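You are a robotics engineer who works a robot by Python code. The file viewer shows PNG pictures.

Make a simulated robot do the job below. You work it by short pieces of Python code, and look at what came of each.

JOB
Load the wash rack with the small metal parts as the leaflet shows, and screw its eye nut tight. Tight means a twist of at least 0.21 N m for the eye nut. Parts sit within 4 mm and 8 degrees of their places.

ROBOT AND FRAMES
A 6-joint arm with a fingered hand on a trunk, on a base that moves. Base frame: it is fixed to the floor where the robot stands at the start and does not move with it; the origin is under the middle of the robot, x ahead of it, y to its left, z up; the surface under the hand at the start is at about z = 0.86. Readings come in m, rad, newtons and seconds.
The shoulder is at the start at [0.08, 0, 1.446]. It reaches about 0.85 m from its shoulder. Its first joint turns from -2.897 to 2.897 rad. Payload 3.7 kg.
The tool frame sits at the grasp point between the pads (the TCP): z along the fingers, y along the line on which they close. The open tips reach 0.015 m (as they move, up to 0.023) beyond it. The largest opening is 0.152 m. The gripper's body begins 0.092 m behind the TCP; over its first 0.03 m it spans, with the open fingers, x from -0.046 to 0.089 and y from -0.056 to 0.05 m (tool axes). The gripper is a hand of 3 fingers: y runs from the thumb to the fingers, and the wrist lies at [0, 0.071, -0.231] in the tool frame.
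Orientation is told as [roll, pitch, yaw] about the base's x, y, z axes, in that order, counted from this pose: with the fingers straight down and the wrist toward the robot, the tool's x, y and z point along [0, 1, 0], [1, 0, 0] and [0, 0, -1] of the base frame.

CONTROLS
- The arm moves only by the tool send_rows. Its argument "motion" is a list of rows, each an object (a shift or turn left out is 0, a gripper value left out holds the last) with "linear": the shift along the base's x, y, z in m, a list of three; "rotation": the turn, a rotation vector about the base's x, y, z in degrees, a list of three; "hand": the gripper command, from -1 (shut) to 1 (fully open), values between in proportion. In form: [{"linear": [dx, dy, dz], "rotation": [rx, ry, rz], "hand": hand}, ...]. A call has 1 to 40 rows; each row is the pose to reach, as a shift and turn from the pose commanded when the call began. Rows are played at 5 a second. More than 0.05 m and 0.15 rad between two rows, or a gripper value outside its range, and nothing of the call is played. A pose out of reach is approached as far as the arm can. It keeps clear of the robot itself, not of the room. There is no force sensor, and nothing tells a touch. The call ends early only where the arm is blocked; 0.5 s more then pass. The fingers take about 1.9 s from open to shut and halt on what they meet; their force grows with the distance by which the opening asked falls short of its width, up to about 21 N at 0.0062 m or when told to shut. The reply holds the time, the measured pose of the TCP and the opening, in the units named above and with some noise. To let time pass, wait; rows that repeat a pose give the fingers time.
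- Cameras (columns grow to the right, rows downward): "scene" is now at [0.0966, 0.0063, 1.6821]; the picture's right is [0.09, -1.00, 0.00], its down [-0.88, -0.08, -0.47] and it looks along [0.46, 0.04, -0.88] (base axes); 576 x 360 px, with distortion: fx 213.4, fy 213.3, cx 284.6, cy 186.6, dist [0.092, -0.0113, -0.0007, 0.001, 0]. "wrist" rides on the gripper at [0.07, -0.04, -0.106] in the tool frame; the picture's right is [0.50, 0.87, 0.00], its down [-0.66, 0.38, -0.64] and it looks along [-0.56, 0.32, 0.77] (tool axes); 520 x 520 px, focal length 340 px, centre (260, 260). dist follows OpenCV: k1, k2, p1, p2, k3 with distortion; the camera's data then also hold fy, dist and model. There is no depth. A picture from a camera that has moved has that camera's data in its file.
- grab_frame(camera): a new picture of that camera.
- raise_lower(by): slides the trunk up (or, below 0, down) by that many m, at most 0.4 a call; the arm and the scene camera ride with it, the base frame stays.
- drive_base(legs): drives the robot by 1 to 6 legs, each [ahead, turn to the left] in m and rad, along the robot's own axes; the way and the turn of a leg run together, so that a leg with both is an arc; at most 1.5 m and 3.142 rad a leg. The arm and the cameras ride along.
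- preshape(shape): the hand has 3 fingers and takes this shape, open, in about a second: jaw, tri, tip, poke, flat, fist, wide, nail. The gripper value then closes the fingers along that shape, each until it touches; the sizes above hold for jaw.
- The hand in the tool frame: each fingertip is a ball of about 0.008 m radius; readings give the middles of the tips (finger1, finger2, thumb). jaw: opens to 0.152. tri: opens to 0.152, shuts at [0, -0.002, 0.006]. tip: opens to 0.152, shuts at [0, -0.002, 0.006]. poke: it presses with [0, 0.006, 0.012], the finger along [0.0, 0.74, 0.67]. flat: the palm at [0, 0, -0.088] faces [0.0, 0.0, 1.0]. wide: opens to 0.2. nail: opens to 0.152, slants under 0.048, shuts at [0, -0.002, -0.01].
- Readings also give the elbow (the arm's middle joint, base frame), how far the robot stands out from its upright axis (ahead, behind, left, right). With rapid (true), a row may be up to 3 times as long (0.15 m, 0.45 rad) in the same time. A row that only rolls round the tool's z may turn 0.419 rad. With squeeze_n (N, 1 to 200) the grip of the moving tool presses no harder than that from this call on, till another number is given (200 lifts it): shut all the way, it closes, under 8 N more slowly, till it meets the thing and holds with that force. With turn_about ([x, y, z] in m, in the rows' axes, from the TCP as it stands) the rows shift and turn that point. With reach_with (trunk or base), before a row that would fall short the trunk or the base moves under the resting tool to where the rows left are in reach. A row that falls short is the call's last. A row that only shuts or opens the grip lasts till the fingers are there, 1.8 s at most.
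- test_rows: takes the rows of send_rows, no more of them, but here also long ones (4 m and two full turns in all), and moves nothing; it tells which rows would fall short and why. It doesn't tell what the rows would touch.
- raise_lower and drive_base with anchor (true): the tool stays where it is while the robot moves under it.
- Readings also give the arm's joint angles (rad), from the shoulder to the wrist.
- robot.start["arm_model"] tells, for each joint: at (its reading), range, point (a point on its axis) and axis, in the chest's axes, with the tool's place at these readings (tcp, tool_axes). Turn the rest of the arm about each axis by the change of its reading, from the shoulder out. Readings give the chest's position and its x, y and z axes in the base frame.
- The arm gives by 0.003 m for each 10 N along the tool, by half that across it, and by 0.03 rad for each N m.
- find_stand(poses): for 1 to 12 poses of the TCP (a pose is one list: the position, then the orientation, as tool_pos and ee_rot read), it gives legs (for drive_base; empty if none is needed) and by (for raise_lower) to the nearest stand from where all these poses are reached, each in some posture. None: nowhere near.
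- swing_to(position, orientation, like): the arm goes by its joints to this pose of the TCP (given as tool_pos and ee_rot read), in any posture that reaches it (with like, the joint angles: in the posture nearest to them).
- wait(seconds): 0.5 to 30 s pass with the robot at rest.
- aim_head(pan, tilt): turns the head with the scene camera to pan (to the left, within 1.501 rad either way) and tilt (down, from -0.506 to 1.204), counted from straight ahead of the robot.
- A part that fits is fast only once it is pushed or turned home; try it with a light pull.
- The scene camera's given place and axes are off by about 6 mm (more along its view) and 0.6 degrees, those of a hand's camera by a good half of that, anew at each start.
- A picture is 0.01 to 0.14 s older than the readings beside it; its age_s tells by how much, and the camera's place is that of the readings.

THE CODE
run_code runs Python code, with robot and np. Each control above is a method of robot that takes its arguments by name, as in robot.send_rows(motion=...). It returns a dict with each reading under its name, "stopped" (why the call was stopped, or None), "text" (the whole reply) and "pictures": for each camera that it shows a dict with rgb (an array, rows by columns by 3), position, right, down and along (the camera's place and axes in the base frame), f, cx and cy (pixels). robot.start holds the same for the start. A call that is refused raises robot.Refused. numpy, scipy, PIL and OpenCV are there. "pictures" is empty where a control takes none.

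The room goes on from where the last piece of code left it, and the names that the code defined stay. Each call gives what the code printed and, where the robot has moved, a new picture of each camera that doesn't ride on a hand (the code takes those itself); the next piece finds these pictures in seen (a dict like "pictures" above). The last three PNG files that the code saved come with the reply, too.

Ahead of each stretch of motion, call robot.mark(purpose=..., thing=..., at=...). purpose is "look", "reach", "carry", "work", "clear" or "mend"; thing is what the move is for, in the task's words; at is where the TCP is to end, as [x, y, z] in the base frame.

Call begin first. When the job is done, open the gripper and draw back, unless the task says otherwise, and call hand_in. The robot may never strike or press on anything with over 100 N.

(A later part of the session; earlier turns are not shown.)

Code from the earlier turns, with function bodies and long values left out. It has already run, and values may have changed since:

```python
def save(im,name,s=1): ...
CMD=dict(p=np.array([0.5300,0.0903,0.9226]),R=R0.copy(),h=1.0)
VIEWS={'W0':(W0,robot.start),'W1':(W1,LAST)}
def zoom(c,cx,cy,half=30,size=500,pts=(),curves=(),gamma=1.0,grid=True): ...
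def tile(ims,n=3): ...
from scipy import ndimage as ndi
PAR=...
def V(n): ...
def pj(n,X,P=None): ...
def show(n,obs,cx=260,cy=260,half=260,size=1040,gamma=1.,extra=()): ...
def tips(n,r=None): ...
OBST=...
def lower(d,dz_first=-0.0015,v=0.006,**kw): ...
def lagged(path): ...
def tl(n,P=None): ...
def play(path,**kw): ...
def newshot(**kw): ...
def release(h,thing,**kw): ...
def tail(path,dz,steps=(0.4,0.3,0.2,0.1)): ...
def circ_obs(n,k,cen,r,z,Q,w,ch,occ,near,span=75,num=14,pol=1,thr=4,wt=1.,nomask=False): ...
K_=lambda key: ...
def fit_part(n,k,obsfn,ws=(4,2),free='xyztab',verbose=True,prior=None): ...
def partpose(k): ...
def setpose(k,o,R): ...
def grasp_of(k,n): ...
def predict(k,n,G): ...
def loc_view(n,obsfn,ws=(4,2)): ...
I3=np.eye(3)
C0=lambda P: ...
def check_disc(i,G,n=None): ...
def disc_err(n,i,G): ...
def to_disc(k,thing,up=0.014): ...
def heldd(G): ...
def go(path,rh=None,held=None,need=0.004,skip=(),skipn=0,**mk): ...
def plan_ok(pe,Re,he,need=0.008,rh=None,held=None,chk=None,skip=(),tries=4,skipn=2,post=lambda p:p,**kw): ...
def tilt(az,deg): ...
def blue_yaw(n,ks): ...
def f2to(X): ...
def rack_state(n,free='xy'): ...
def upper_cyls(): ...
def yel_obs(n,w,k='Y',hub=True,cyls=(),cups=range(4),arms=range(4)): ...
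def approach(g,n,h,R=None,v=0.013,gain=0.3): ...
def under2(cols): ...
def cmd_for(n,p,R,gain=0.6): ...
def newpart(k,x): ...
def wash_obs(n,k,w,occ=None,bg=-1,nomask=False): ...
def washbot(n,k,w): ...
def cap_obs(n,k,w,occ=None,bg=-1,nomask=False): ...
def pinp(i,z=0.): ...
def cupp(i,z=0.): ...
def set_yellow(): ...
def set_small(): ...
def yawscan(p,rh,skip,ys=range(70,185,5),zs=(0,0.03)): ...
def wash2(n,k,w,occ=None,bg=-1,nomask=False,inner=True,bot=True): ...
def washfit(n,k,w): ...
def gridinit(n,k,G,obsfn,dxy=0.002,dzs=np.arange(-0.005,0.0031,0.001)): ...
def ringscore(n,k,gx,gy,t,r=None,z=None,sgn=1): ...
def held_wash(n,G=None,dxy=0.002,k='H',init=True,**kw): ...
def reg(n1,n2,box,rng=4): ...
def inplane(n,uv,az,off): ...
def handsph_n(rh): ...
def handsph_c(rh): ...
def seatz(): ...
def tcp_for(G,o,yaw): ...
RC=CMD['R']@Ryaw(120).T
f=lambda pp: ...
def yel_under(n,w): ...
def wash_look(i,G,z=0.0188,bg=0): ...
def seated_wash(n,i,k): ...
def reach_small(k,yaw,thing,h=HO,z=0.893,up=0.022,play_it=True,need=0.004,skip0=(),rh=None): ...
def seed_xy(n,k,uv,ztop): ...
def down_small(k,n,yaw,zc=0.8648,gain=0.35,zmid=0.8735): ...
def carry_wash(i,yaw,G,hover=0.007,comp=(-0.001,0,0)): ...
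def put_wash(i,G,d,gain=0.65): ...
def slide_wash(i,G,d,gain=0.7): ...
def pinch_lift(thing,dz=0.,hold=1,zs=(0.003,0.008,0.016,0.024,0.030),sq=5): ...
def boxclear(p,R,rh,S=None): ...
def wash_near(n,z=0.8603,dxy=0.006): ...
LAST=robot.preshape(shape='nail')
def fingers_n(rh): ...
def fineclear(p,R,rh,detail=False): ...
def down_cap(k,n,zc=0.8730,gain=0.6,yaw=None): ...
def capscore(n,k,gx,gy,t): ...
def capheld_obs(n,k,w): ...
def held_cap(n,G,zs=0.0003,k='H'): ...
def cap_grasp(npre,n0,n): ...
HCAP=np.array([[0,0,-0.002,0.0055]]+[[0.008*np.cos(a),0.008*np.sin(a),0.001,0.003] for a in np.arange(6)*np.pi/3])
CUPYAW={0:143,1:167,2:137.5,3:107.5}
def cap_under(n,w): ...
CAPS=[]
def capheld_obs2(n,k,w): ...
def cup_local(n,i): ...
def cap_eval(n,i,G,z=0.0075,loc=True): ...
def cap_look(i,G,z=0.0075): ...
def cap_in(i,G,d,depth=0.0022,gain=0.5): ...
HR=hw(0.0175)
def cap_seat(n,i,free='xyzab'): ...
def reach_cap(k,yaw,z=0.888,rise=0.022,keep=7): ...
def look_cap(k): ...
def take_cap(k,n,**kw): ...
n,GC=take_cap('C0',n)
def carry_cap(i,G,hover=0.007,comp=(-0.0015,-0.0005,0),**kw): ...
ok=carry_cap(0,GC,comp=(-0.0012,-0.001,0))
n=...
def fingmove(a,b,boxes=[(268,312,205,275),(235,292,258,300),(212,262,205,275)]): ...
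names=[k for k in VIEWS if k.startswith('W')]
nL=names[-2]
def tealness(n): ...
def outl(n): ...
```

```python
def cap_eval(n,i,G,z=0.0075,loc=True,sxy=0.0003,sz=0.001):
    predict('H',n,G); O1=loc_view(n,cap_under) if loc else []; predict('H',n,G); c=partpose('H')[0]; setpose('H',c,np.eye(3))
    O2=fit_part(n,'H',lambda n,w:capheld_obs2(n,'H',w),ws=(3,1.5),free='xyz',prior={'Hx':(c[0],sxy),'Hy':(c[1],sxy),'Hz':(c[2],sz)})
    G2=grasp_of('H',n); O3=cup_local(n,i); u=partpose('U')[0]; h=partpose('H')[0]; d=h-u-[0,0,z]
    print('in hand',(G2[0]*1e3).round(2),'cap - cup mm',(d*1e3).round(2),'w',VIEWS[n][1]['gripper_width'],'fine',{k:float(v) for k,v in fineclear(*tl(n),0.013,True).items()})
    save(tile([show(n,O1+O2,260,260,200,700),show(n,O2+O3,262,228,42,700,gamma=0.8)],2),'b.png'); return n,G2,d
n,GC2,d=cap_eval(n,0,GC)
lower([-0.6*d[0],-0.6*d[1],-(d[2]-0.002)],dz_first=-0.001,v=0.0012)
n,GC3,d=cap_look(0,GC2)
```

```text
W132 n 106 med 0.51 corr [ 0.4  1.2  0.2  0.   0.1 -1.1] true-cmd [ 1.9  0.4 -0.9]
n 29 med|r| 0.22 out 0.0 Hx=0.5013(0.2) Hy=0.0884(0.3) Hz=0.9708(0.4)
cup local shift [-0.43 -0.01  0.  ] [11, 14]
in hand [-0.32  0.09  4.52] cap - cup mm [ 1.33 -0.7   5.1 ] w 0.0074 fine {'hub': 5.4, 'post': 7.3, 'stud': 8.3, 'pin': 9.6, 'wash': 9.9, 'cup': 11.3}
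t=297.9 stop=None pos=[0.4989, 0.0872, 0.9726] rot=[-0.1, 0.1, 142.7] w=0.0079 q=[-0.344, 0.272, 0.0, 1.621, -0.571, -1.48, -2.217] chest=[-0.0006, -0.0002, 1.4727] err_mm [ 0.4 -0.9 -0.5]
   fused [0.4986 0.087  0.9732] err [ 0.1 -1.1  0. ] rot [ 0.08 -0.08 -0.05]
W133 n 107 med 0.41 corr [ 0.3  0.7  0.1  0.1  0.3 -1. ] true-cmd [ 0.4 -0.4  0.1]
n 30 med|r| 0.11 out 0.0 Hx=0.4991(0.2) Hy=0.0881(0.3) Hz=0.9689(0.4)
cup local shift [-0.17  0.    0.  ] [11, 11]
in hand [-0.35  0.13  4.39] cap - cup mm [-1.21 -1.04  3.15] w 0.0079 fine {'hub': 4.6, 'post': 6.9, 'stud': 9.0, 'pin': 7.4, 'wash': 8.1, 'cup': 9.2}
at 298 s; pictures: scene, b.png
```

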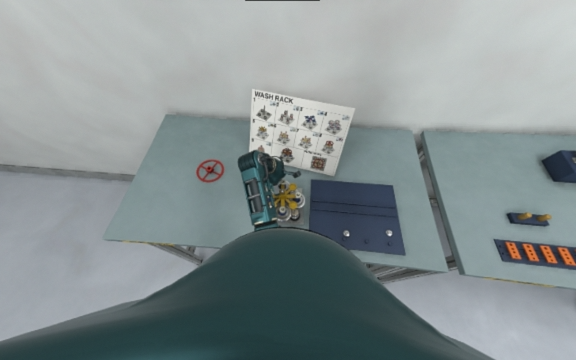

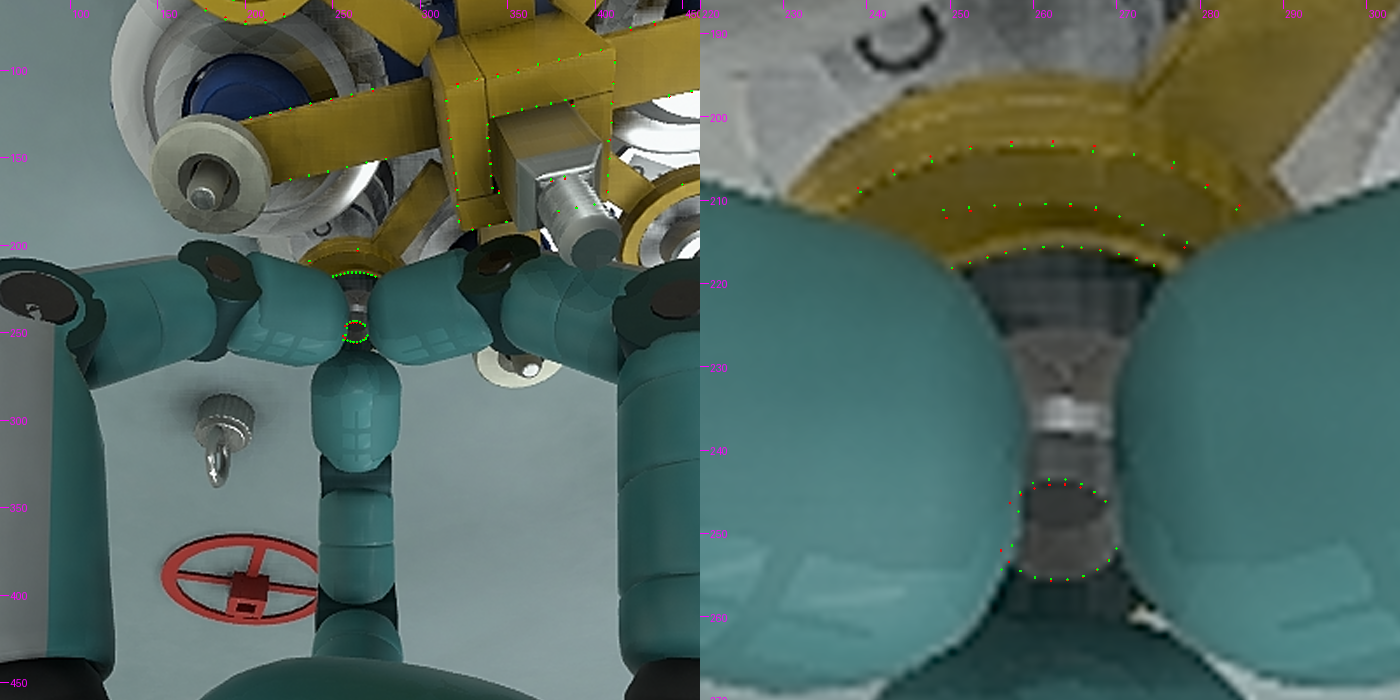

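```python
lower([0.0005,0.0008,-0.0014],dz_first=-0.0007,v=0.0007)
n,GC3,d=cap_look(0,GC3)
```

```text
t=298.8 stop=None pos=[0.4995, 0.0888, 0.9722] rot=[0.0, -0.1, 142.8] w=0.0079 q=[-0.346, 0.278, 0.0, 1.607, -0.572, -1.473, -2.21] chest=[-0.0006, -0.0001, 1.4727] err_mm [ 0.5 -0.1  0.5]
   fused [0.4997 0.0884 0.9716] err [ 0.7 -0.5 -0.1] rot [ 0.12 -0.01  0.01]
W134 n 95 med 0.51 corr [ 0.7  1.  -0.1 -0.   0.1 -0.9] true-cmd [ 1.4  0.6 -0.2]
n 29 med|r| 0.11 out 0.0 Hx=0.5005(0.2) Hy=0.0898(0.3) Hz=0.9671(0.4)
cup local shift [-0.31 -0.08  0.  ] [12, 11]
in hand [-0.32  0.15  4.47] cap - cup mm [0.39 0.76 1.37] w 0.0079 fine {'hub': 5.7, 'post': 7.8, 'stud': 9.8, 'pin': 7.7, 'wash': 7.2, 'cup': 7.5}
at 299 s; pictures: scene, b.png
```

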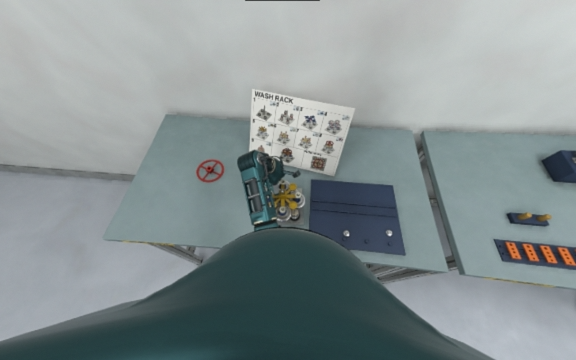

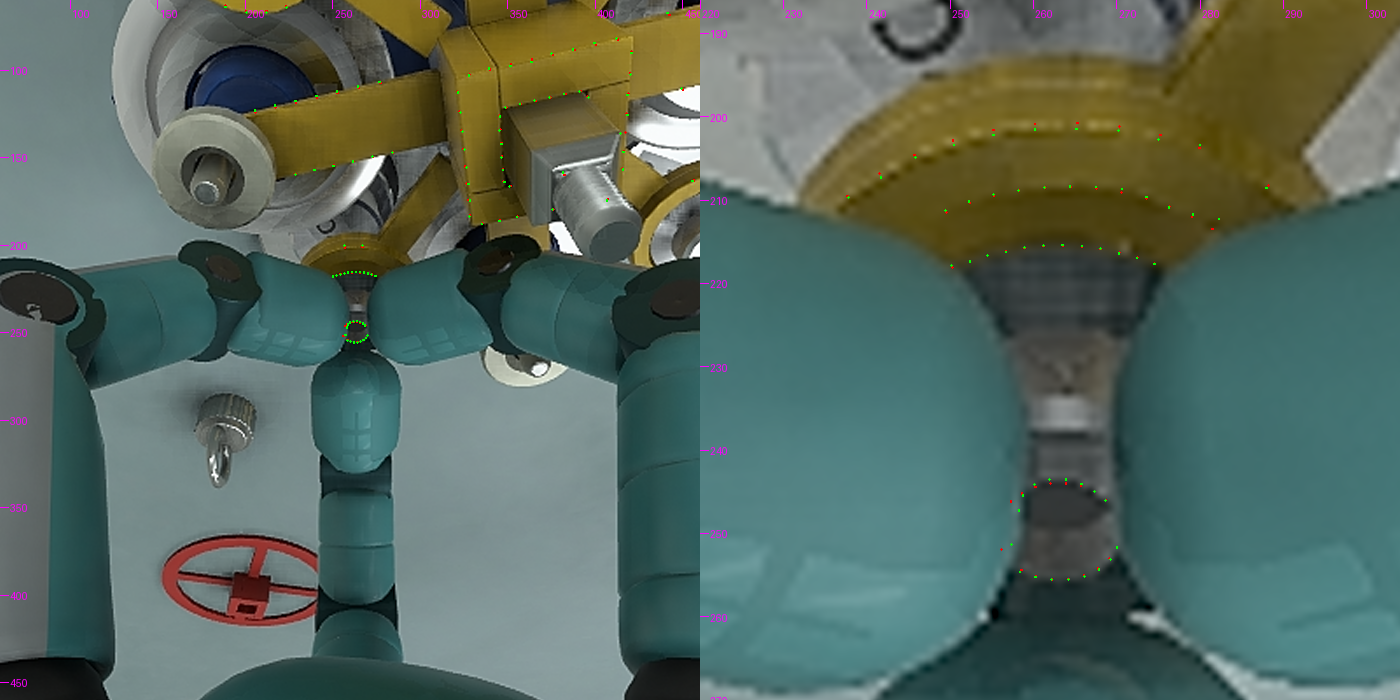

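```python
n,d=cap_in(0,GC3,d,depth=0.0014,gain=0.4)
```

```text
t=300.1 stop=None pos=[0.5012, 0.0888, 0.9693] rot=[0.0, -0.1, 142.8] w=0.0086 q=[-0.346, 0.276, 0.0, 1.599, -0.572, -1.464, -2.204] chest=[-0.0005, -0.0001, 1.4727] err_mm [2.3 0.2 0.3]
   fused [0.5006 0.0887 0.9694] err [1.8 0.1 0.4] rot [ 0.09 -0.07 -0.04]
W135 n 105 med 0.54 corr [-0.   0.6 -0.4  0.2  0.1 -1.3] true-cmd [ 1.8  0.7 -0.1]
cup local shift [-0.27  0.09  0.  ] [10, 10]
predicted cap - cup [ 0.54  0.43 -1.26] fine {'hub': np.float64(4.0), 'post': np.float64(7.1), 'stud': np.float64(9.8), 'pin': np.float64(5.3), 'wash': np.float64(4.0), 'cup': np.float64(4.9)}
at 300 s; pictures: scene, b.png
```

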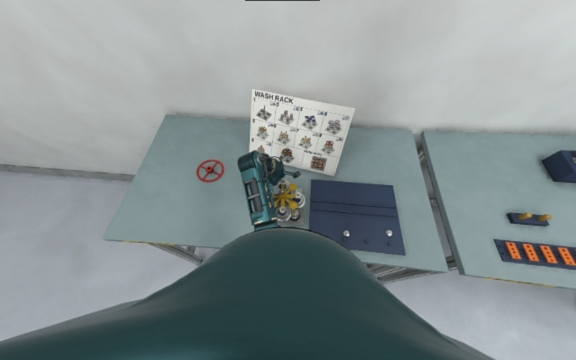

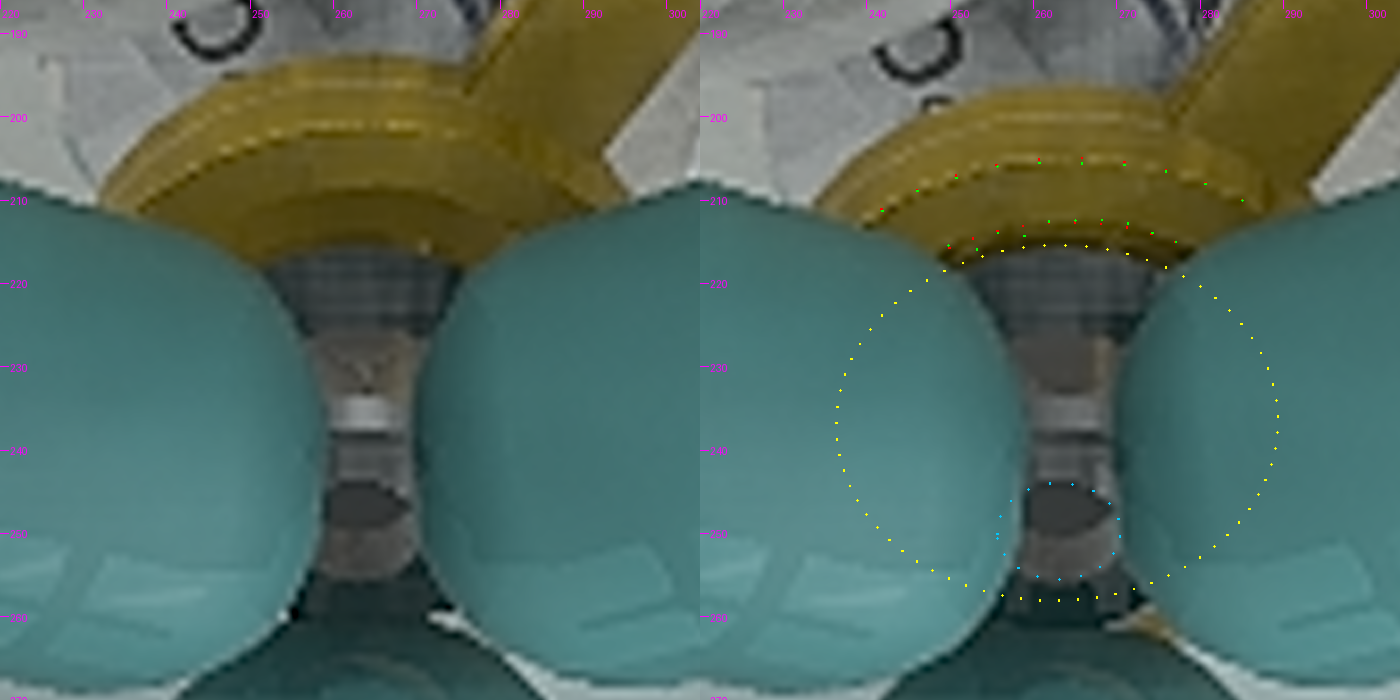

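```python
release(HR,'cap'); n=newshot(); print(LAST['fingertips']); cap_seat(n,0)
```

```text
t=301.2 stop=None pos=[0.5013, 0.0889, 0.9695] rot=[0.0, -0.1, 142.8] w=0.0169 q=[-0.346, 0.276, 0.0, 1.599, -0.572, -1.466, -2.204] chest=[-0.0005, -0.0001, 1.4727] err_mm [2.4 0.3 0.5]
   fused [0.5006 0.0887 0.9695] err [1.8 0.1 0.5] rot [ 0.09 -0.05 -0.06]
[[0.0152, 0.0085, -0.0101], [-0.0137, 0.0079, -0.0101], [0.0003, -0.0171, -0.0102]]
W136 n 105 med 0.53 corr [ 0.2  0.7 -0.3  0.1  0.1 -1.3] true-cmd [2.  0.8 0.2]
n 35 med|r| 0.2 out 0.11 K0x=0.5005(0.3) K0y=0.0889(0.5) K0z=0.9641(0.8) K0a=-0.0082(28.0) K0b=-0.0041(36.2)
cap rel floor mm [ 0.1 -0.2  2.9] tilt [-0.5 -0.2]
at 301 s; pictures: scene, b.png
```

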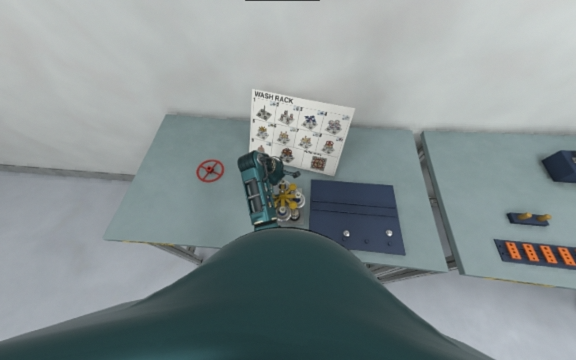

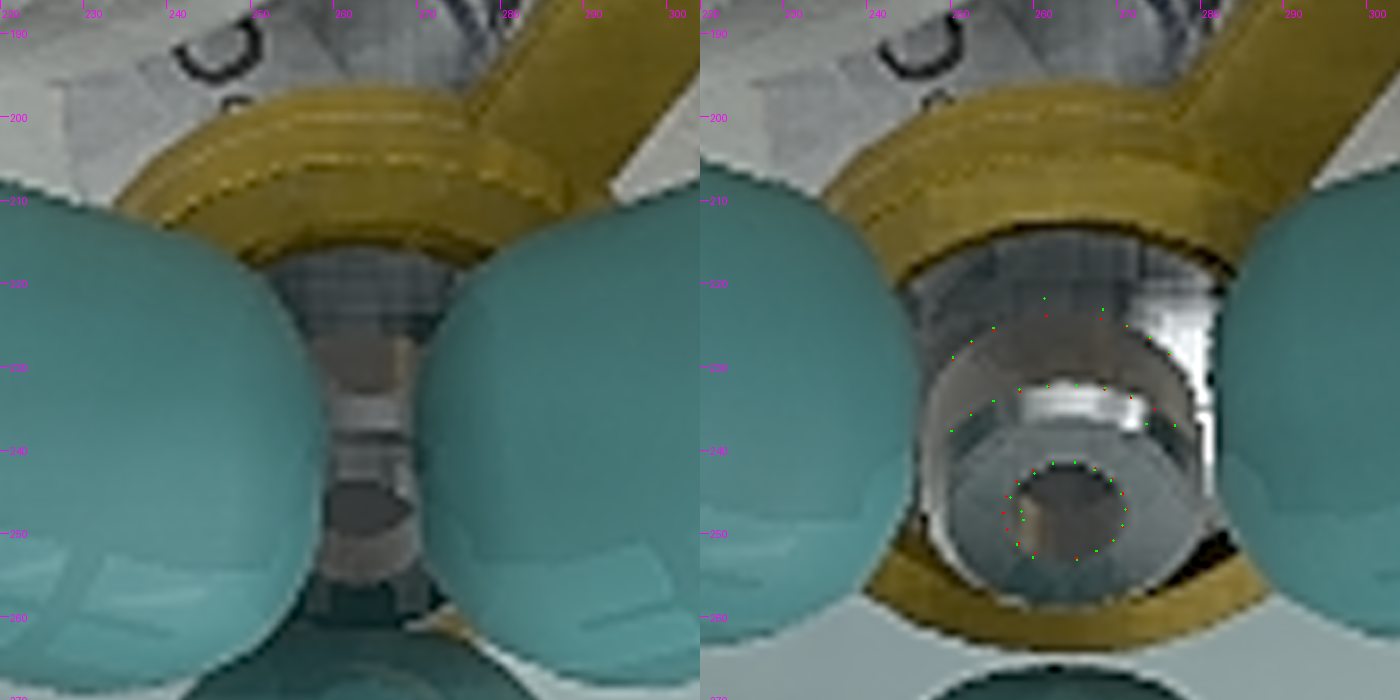

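```python
CAPS.append(0); OBST['K0']=[(*cupp(0)[:2],0.007,0.962,0.973)]
print(yawscan(np.array([PAR['C1x'],PAR['C1y'],0.873]),0.02,('C1',),ys=range(70,130,5),zs=(0,0.04)))
ok=reach_cap('C1',82)
if ok: n=look_cap('C1')
```

```text
70:11/0.39 75:9/0.45 80:7/0.50 85:4/0.54 90:2/0.58 95:1/0.61 100:-0/0.56 105:-1/0.45 110:-1/0.33 115:-1/0.21 120:-1/0.09
cost 0.814 via [[0.48, -0.0, 1.052, 125.195], [0.444, -0.156, 1.017, 106.183], [0.407, -0.29, 0.971, 98.067]]
score 4.0
fine [3.9, 6.6, 9.9, 12.8, 14.4, 18.3, 35.1, 46.6, 63.6] [3.6, 5.0, 8.6, 10.8, 10.9, 11.5, 22.1, 36.5, 49.1, 69.7]
rows 23 min margin 0.21 max dq 0.17
clear [-1, 3, 7, 11, 13, 18, 33, 47, 62, 75, 86, 108, 200, 201, 205, 213, 78, 56, 40, 26, 18, 15, 13] lag min 9.2
t=306.2 stop=None pos=[0.3892, -0.3834, 0.8885] rot=[-0.1, -0.1, 82.3] w=0.0225 q=[0.775, 0.492, 0.0, 0.944, -0.63, -1.065, -2.002] chest=[-0.0007, -0.0002, 1.4727] err_mm [ 2.4 -1.   0.5]
   fused [ 0.3889 -0.383   0.8888] err [ 2.1 -0.6  0.8] rot [ 0.04 -0.14  0.45]
n 56 med|r| 0.1 out 0.0 C1x=0.3873(0.3) C1y=-0.3821(0.1) C1z=0.8697(0.5)
at 306 s; pictures: scene, a.png
```

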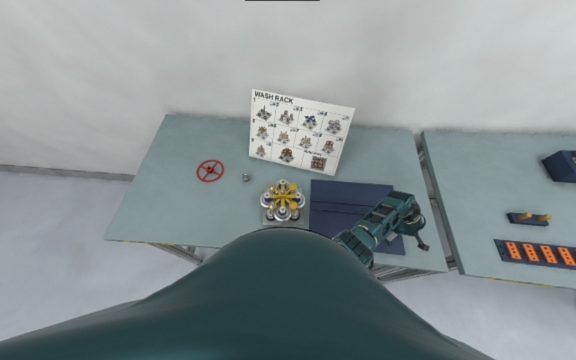

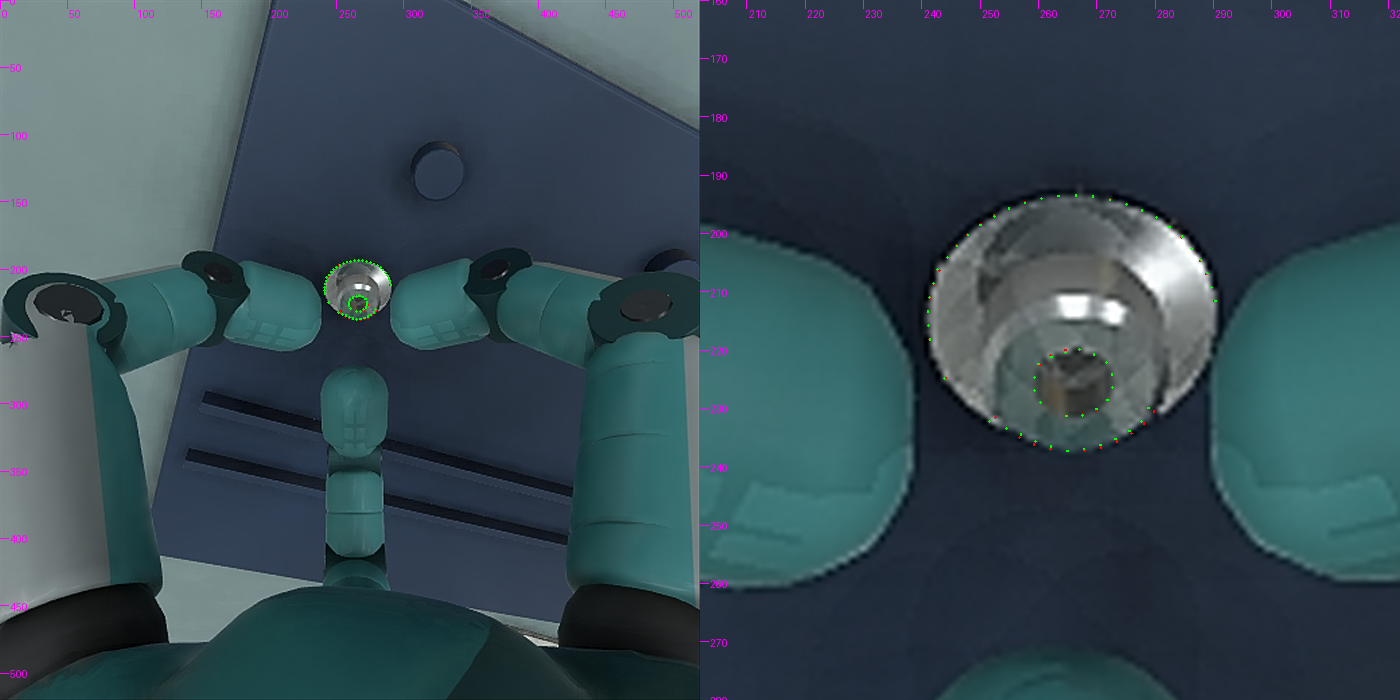

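```python
n,GC=take_cap('C1',n,zc=0.8726)
```

```text
rows 5 min margin 0.53 max dq 0.02
clear [12, 9, 7, 6, 5] lag min 5.1
t=307.7 stop=None pos=[0.3871, -0.3836, 0.8703] rot=[-0.1, -0.1, 82.3] w=0.0225 q=[0.778, 0.508, 0.0, 0.845, -0.658, -0.997, -1.948] chest=[-0.0006, -0.0004, 1.4727] err_mm [ 1.5 -1.9 -2.3]
   fused [ 0.3866 -0.383   0.8705] err [ 1.  -1.2 -2.1] rot [ 0.04 -0.12  0.48]
n 46 med|r| 0.09 out 0.02 Hx=0.3872(0.3) Hy=-0.3824(0.2) Hz=0.8693(0.5)
[[0.0182, 0.0109, -0.009], [-0.0166, 0.0095, -0.0087], [0.0, -0.0198, -0.0101]] tips rel cap [-1.1 -0.3 10.4] tcp rel cap [-0.5 -0.6  1.2]
NOT CENTRED
at 308 s; pictures: scene, b.png
```

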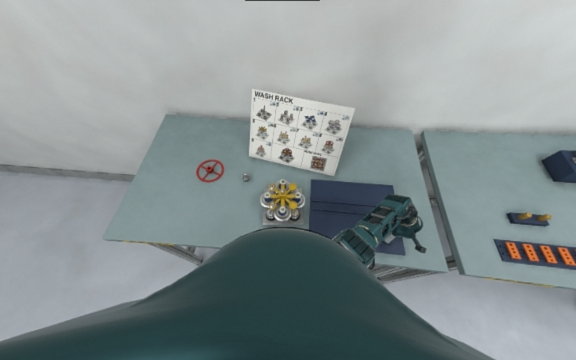

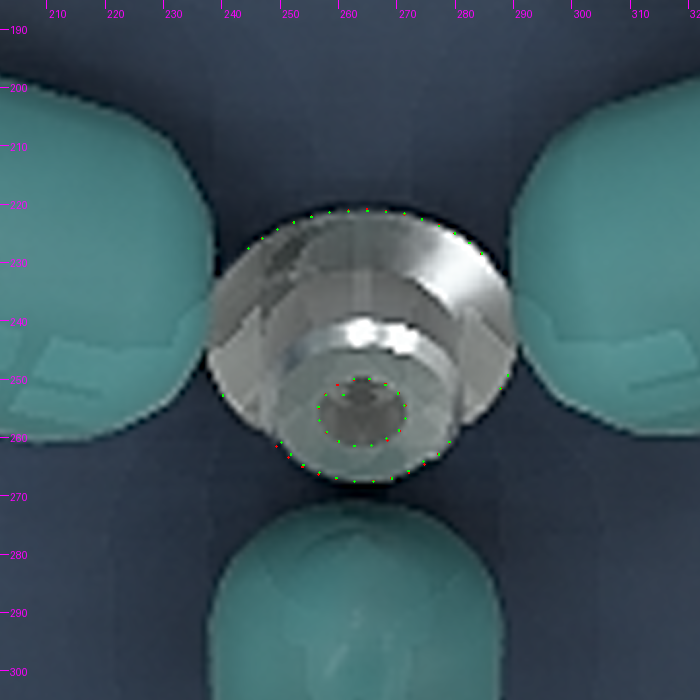

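```python
play([(CMD['p']+[0,0,0.0010],CMD['R'],CMD['h'])])
npre=newshot(); O=fit_part(npre,'H',lambda n,w:cap_obs(n,'H',w),ws=(4,2),free='xyz',prior={'Hz':(0.8696,0.0007),'Hx':(0.3872,0.001),'Hy':(-0.3823,0.001)})
r=tl(npre)[0]-partpose('H')[0]; print('tcp rel cap',(r*1e3).round(1))
if 0.0022<r[2]<0.0045 and np.hypot(*r[:2])<0.002:
    n0,n=pinch_lift('cap',hold=2,zs=(0.003,0.008,0.015,0.020)); GC=cap_grasp(npre,n0,n); OBST.pop('C1',None)
```

```text
t=308.1 stop=None pos=[0.3883, -0.3833, 0.8727] rot=[-0.1, -0.1, 82.3] w=0.0225 q=[0.778, 0.506, 0.0, 0.857, -0.654, -1.005, -1.955] chest=[-0.0005, -0.0004, 1.4727] err_mm [ 2.7 -1.6 -0.9]
   fused [ 0.387  -0.3829  0.8733] err [ 1.4 -1.1 -0.3] rot [ 0.03 -0.12  0.45]
n 46 med|r| 0.09 out 0.0 Hx=0.3877(0.3) Hy=-0.3819(0.2) Hz=0.8698(0.5)
tcp rel cap [-0.7 -1.   3.5]
t=309.5 stop=None pos=[0.3883, -0.3831, 0.8732] rot=[-0.1, -0.1, 82.3] w=0.009 q=[0.778, 0.504, 0.0, 0.86, -0.654, -1.005, -1.957] chest=[-0.0008, 0.0, 1.4727] err_mm [ 2.7 -1.4 -0.4]
   fused [ 0.3869 -0.3827  0.8737] err [ 1.2 -0.9  0.1] rot [ 0.01 -0.12  0.48]
[[0.011, 0.0065, -0.0097], [-0.0115, 0.0063, -0.0097], [-0.0001, -0.0122, -0.0091]]
t=310.8 stop=None pos=[0.3858, -0.3821, 0.8937] rot=[-0.1, -0.1, 82.3] w=0.009 q=[0.78, 0.475, 0.0, 0.993, -0.618, -1.089, -2.028] chest=[-0.0006, -0.0004, 1.4727] err_mm [ 0.2 -0.4  0.1]
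   fused [ 0.3858 -0.3827  0.8936] err [ 0.2 -0.9  0. ] rot [ 0.01 -0.11  0.46]
[[0.011, 0.0065, -0.0097], [-0.01, 0.0052, -0.0105], [-0.0001, -0.0122, -0.0091]]
before [-0.57  1.06  3.54]
n 22 med|r| 0.17 out 0.05 Hx=0.3864(0.3) Hy=-0.3831(0.2) Hz=0.8697(0.4)
cap in hand mm [ 0.44 -0.47  3.98] tips mean [-0.2  0.2 -9.5]
n 22 med|r| 0.19 out 0.0 Hx=0.3852(0.3) Hy=-0.3832(0.2) Hz=0.8897(0.4)
cap in hand mm [ 0.53 -0.59  3.94] tips mean [ 0.3 -0.2 -9.8]
at 311 s; pictures: scene, b.png
```

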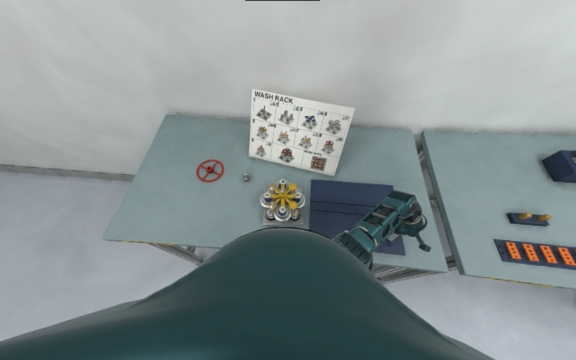

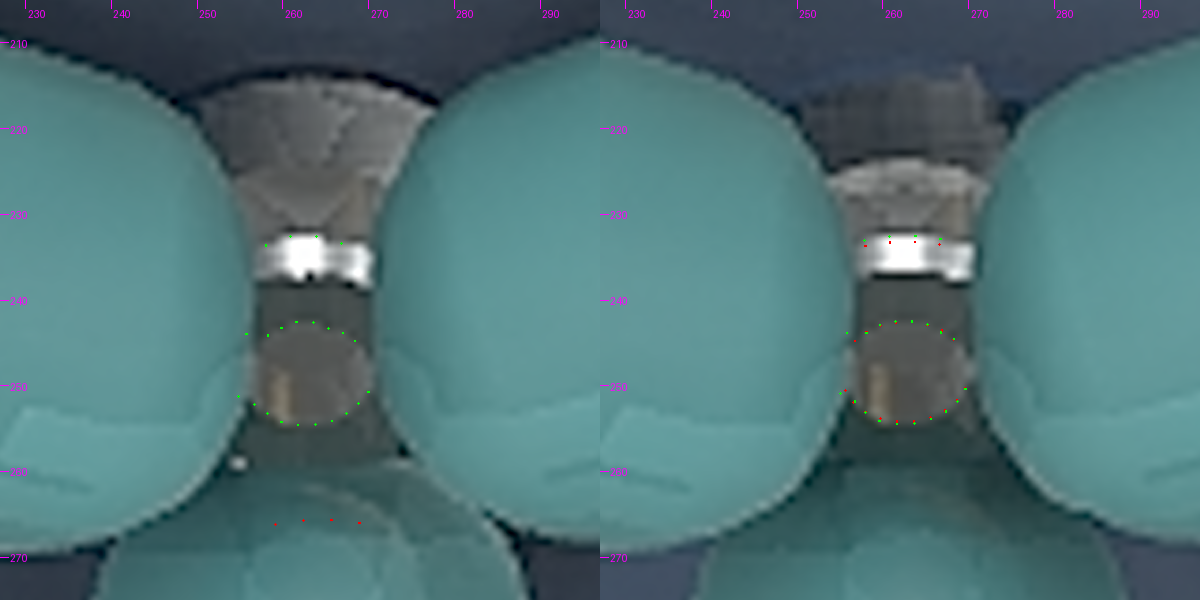

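```python
ok=carry_cap(2,GC,hover=0.008,comp=(-0.0015,-0.0002,0))
print(LAST['gripper_width'])
if ok: n,GC2,d=cap_look(2,GC)
```

```text
cost 0.669 via [[0.396, -0.284, 0.973, 100.44], [0.409, -0.191, 1.01, 107.059], [0.423, -0.078, 1.034, 121.853]]
score 4.1
fine min 8.5
rows 23 min margin 0.28 max dq 0.16
clear [28, 41, 55, 73, 114, 223, 222, 223, 227, 232, 103, 86, 73, 50, 29, 19, 14, 12, 11, 10, 8, 5, 4] lag min 4.3
t=315.9 stop=None pos=[0.4284, 0.0027, 0.9764] rot=[-0.2, -0.3, 137.3] w=0.009 q=[-0.162, 0.037, 0.0, 1.953, -0.527, -1.524, -2.335] chest=[-0.0005, -0.0002, 1.4727] err_mm [ 1.1 -0.9 -1.2]
   fused [0.4281 0.0025 0.977 ] err [ 0.8 -1.1 -0.6] rot [ 0.38  0.07 -0.01]
0.009
W142 n 90 med 0.28 corr [ 0.4  0.2  0.4  0.2  0.1 -0.5] true-cmd [ 1.2 -0.8 -0.2]
n 29 med|r| 0.64 out 0.1 Hx=0.4286(0.2) Hy=0.0018(0.3) Hz=0.9727(0.4)
cup local shift [ 0.16 -0.12  0.  ] [18, 15]
in hand [ 0.67 -0.77  4.66] cap - cup mm [-0.4  -1.11  7.07] w 0.009 fine {'hub': 7.4, 'post': 8.9, 'stud': 9.3, 'pin': 12.1, 'wash': 12.4, 'cup': 13.3}
at 316 s; pictures: scene, b.png
```

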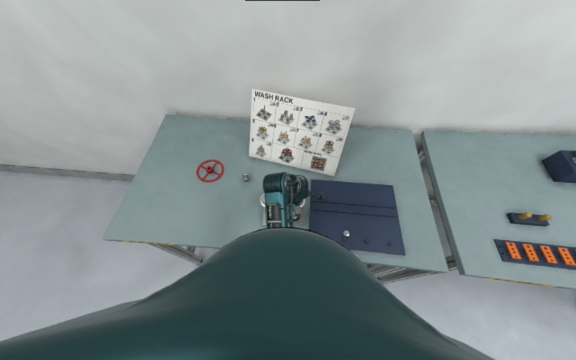

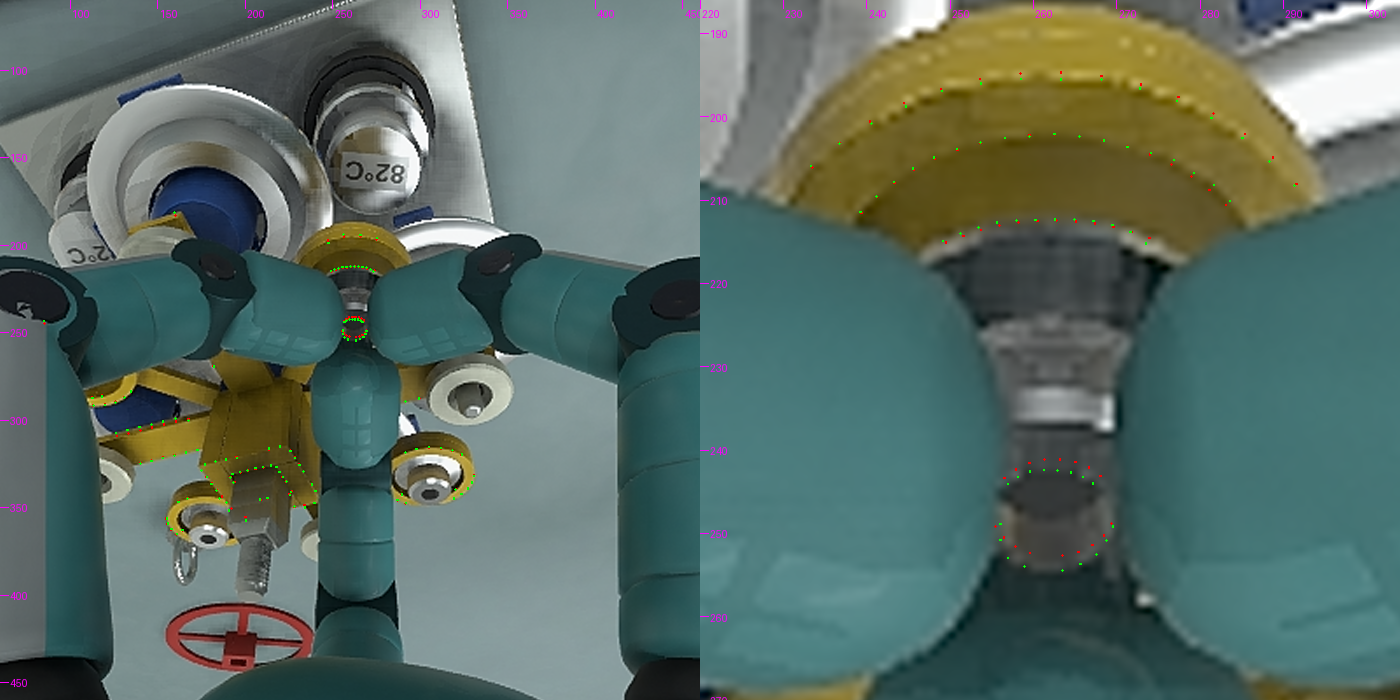

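```python
def capheld_obs2(n,k,w):
    O=[dict(o,wt=0.8) for o in capheld_obs(n,k,w)]
    O.append(circ_obs(n,k,C0,K_('cR'),K_('cz0'),I3,min(w,2),(0.6,0.4,0),None,1,24,10,1,thr=2,nomask=True,wt=.7))
    return O
n,GC2,d=cap_eval(n,2,GC)
lower([-0.5*d[0],-0.55*d[1],-(d[2]-0.0022)],dz_first=-0.0015,v=0.0016)
n,GC3,d=cap_look(2,GC2)
```

```text
W142 n 90 med 0.28 corr [ 0.4  0.2  0.4  0.2  0.1 -0.5] true-cmd [ 1.2 -0.8 -0.2]
n 32 med|r| 0.28 out 0.0 Hx=0.4287(0.2) Hy=0.0020(0.3) Hz=0.9734(0.4)
cup local shift [ 0.16 -0.11  0.  ] [18, 15]
in hand [ 0.44 -0.74  4.  ] cap - cup mm [-0.27 -0.92  7.73] w 0.009 fine {'hub': 7.5, 'post': 8.9, 'stud': 9.3, 'pin': 12.1, 'wash': 12.4, 'cup': 13.3}
t=317.2 stop=None pos=[0.4285, 0.0038, 0.9724] rot=[-0.2, -0.3, 137.3] w=0.0085 q=[-0.168, 0.031, 0.0, 1.939, -0.531, -1.508, -2.32] chest=[-0.0005, -0.0002, 1.4727] err_mm [ 1.1 -0.3  0.3]
   fused [0.4276 0.0036 0.9724] err [ 0.2 -0.5  0.3] rot [0.35 0.03 0.05]
W143 n 86 med 0.3 corr [ 0.4  0.2  0.2  0.1  0.  -0.4] true-cmd [ 0.6 -0.3  0.5]
n 32 med|r| 0.25 out 0.0 Hx=0.4283(0.2) Hy=0.0030(0.3) Hz=0.9685(0.4)
cup local shift [ 0.05 -0.42  0.  ] [15, 13]
in hand [ 0.38 -0.76  4.01] cap - cup mm [-0.64  0.41  2.84] w 0.0085 fine {'hub': 6.3, 'post': 8.2, 'stud': 10.2, 'pin': 8.6, 'wash': 8.3, 'cup': 8.5}
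at 317 s; pictures: scene, b.png
```

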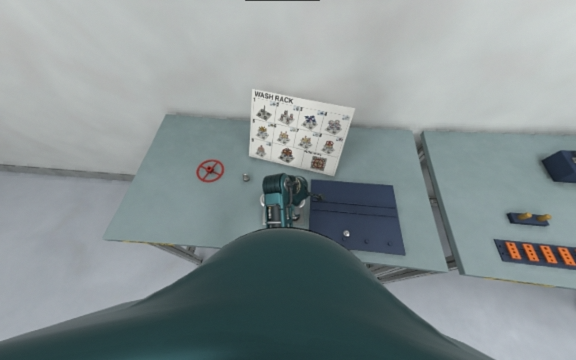

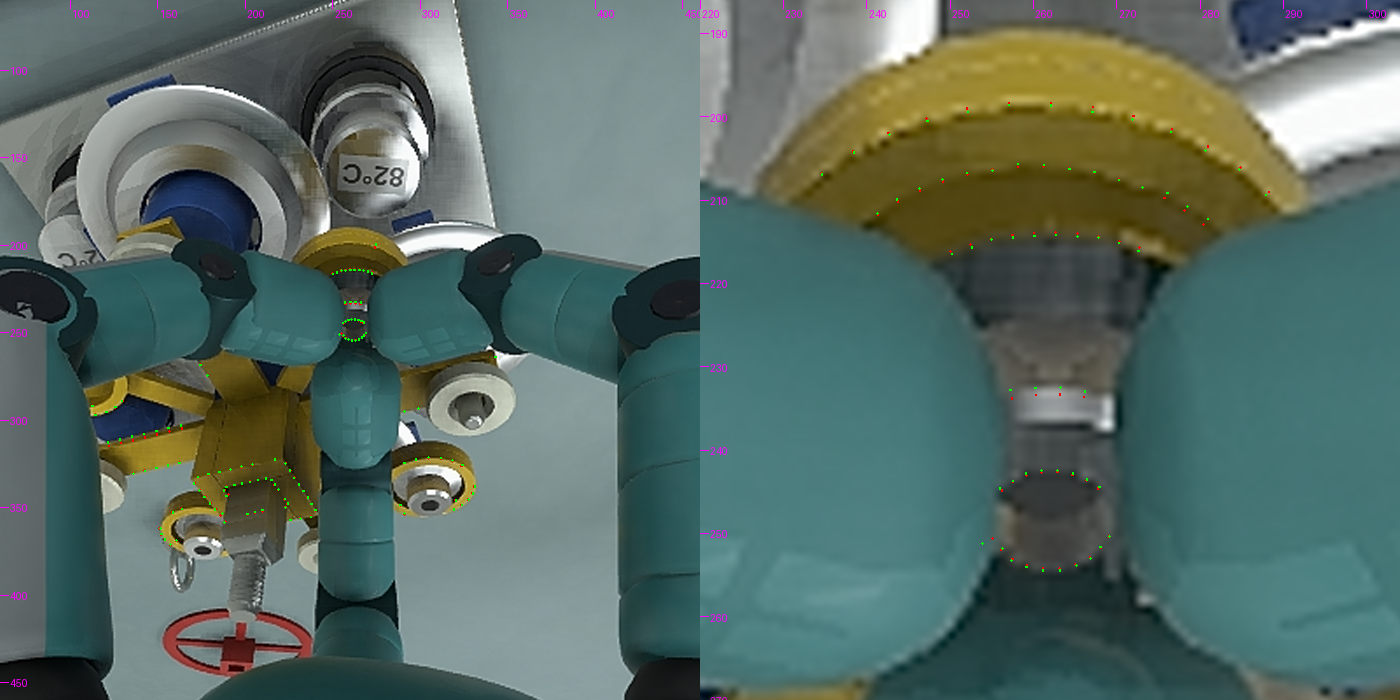

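```python
n,d=cap_in(2,GC3,d,depth=0.0010,gain=0.25)
```

```text
t=318.5 stop=None pos=[0.4286, 0.0042, 0.967] rot=[-0.2, -0.3, 137.3] w=0.0086 q=[-0.171, 0.03, 0.0, 1.925, -0.532, -1.496, -2.311] chest=[-0.0006, -0.0003, 1.4727] err_mm [ 1.   0.2 -1.2]
   fused [0.4278 0.004  0.9679] err [ 0.3  0.  -0.3] rot [0.31 0.06 0.04]
W144 n 77 med 0.13 corr [ 0.3  0.6  0.6  0.1 -0.3  0.2] true-cmd [0.6 0.6 0.3]
cup local shift [-0.2   0.02  0.  ] [10, 11]
predicted cap - cup [-0.2   0.81 -1.19] fine {'hub': np.float64(4.1), 'post': np.float64(7.5), 'stud': np.float64(10.3), 'pin': np.float64(4.8), 'wash': np.float64(3.7), 'cup': np.float64(4.4)}
at 318 s; pictures: scene, b.png
```

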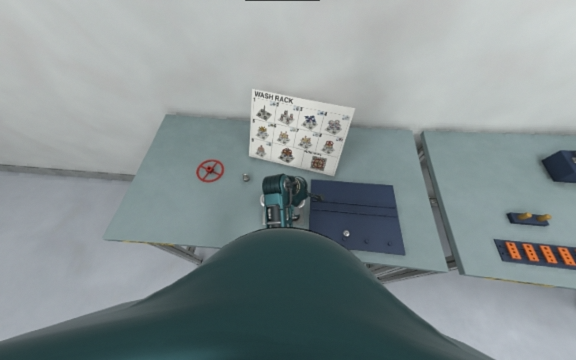

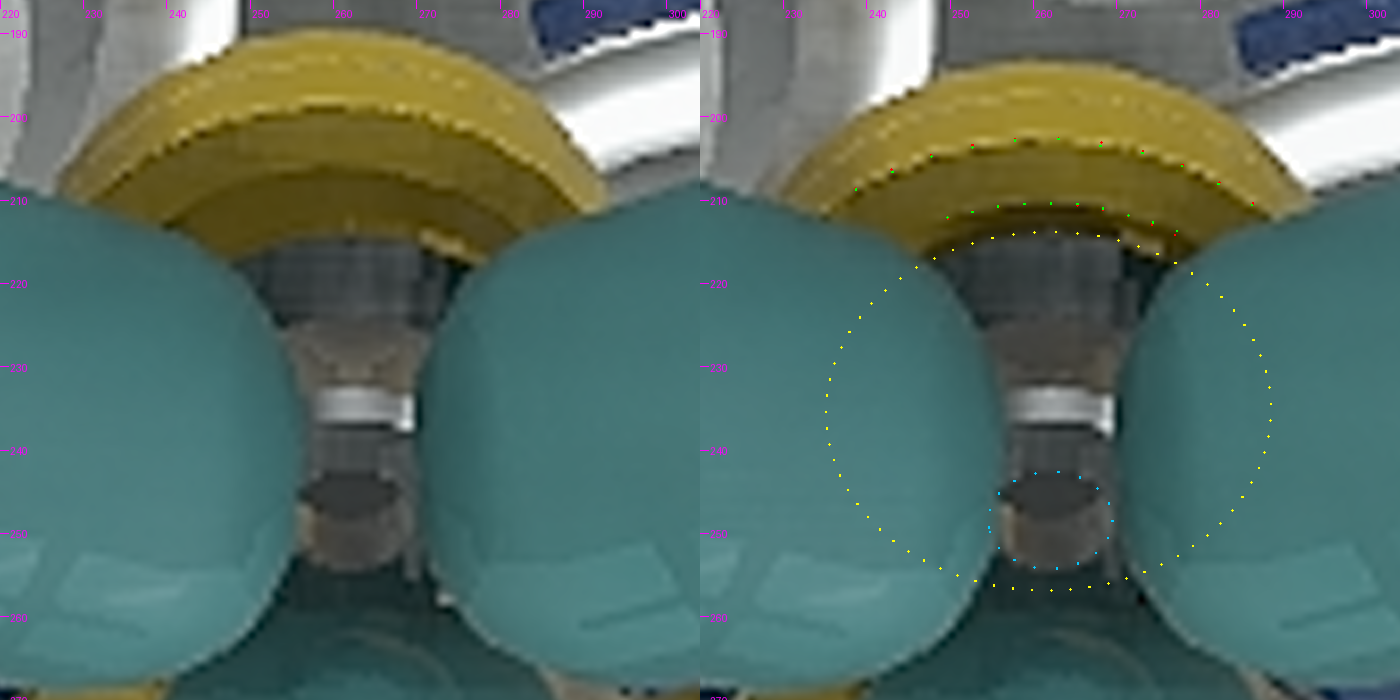

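```python
play([(CMD['p']+[0,-0.0006,0],CMD['R'],-1.0)])
release(HR,'cap'); n=newshot(); print(LAST['fingertips']); cap_seat(n,2)
```

```text
t=319.2 stop=None pos=[0.4287, 0.0027, 0.9663] rot=[-0.2, -0.3, 137.3] w=0.0086 q=[-0.168, 0.03, 0.0, 1.925, -0.531, -1.494, -2.313] chest=[-0.0006, -0.0002, 1.4727] err_mm [ 1.1 -0.7 -1.9]
   fused [0.4282 0.0032 0.9673] err [ 0.6 -0.2 -0.9] rot [0.41 0.09 0.04]
t=320.1 stop=None pos=[0.4287, 0.0027, 0.9664] rot=[-0.2, -0.3, 137.3] w=0.0163 q=[-0.168, 0.03, 0.0, 1.925, -0.531, -1.494, -2.313] chest=[-0.0006, -0.0002, 1.4727] err_mm [ 1.1 -0.7 -1.8]
   fused [0.4282 0.0032 0.9673] err [ 0.6 -0.2 -0.9] rot [0.39 0.07 0.04]
[[0.0136, 0.0085, -0.01], [-0.0139, 0.0084, -0.0099], [0.0, -0.0164, -0.0102]]
W145 n 88 med 0.14 corr [ 0.3  0.7  0.9  0.1 -0.5  0.4] true-cmd [0.9 0.5 0. ]
n 33 med|r| 0.34 out 0.06 K2x=0.4287(0.4) K2y=0.0027(0.6) K2z=0.9631(0.8) K2a=0.0012(31.2) K2b=0.0044(41.1)
cap rel floor mm [-0.2 -0.4  2. ] tilt [0.1 0.3]
at 320 s; pictures: scene, b.png
```

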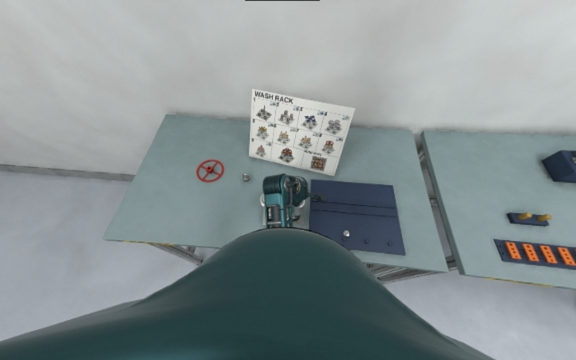

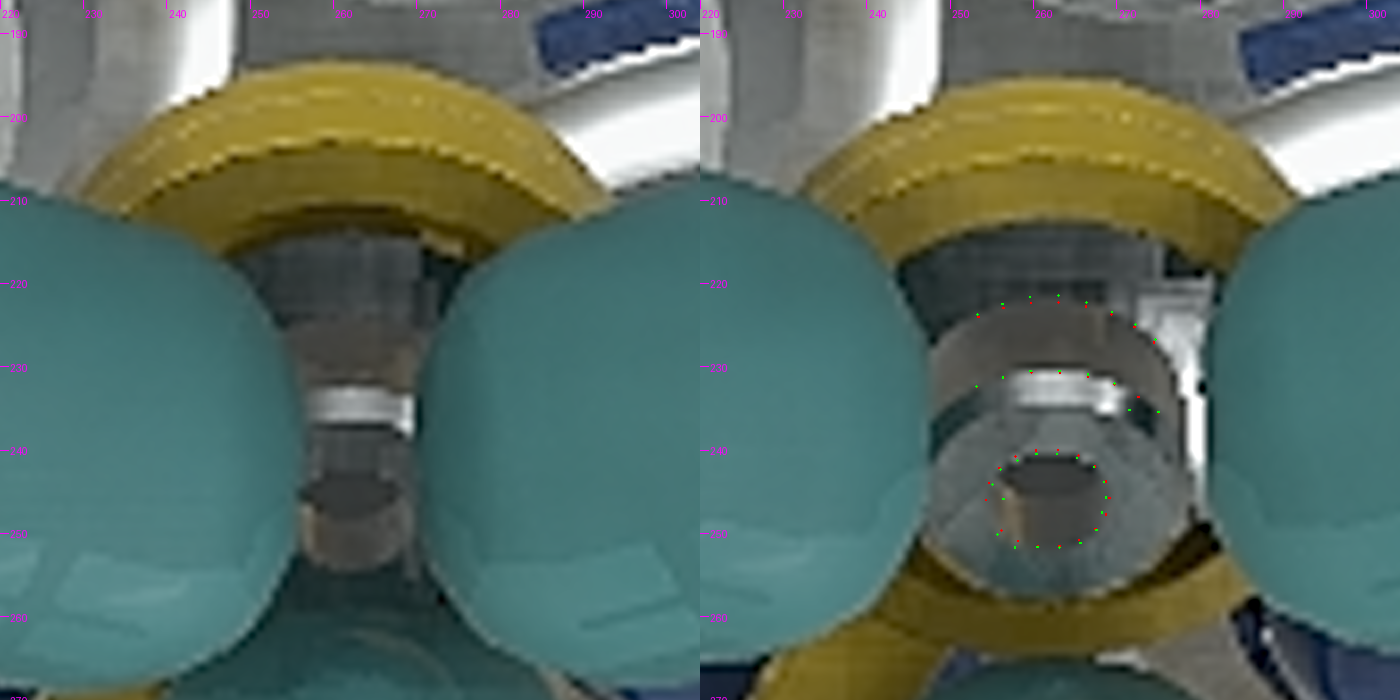

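```python
CAPS.append(2); OBST['K2']=[(*cupp(2)[:2],0.007,0.962,0.973)]
print(yawscan(np.array([PAR['C2x'],PAR['C2y'],0.873]),0.02,('C2',),ys=range(44,70,3),zs=(0,0.03)))
ok=reach_cap('C2',55)
if ok: n=look_cap('C2')
```

```text
44:8/0.16 47:7/0.19 50:6/0.22 53:5/0.25 56:4/0.27 59:3/0.30 62:2/0.33 65:1/0.36 68:0/0.40
cost 0.644 via [[0.412, -0.059, 1.029, 115.302], [0.397, -0.114, 1.014, 101.005], [0.374, -0.181, 0.966, 82.094]]
score 6.4
fine [5.0, 7.4, 10.7, 13.4, 16.5, 22.4, 34.6, 51.6, 68.3] [4.7, 6.0, 9.1, 11.6, 14.2, 18.1, 26.9, 41.0, 58.4, 69.2]
rows 22 min margin 0.2 max dq 0.1
clear [0, 3, 8, 11, 14, 21, 33, 50, 67, 75, 88, 112, 227, 218, 71, 60, 50, 40, 25, 18, 15, 13] lag min 9.4
t=324.8 stop=None pos=[0.3682, -0.2178, 0.8883] rot=[0.1, -0.2, 55.1] w=0.0242 q=[0.454, 0.202, 0.0, 1.398, -0.691, -1.695, -1.471] chest=[-0.0006, -0.0003, 1.4727] err_mm [ 0.8 -1.   0.3]
   fused [ 0.3678 -0.2177  0.8881] err [ 0.4 -0.9  0.1] rot [ 0.18 -0.03  0.3 ]
n 55 med|r| 0.12 out 0.0 C2x=0.3677(0.3) C2y=-0.2176(0.1) C2z=0.8696(0.5)
at 325 s; pictures: scene, a.png
```

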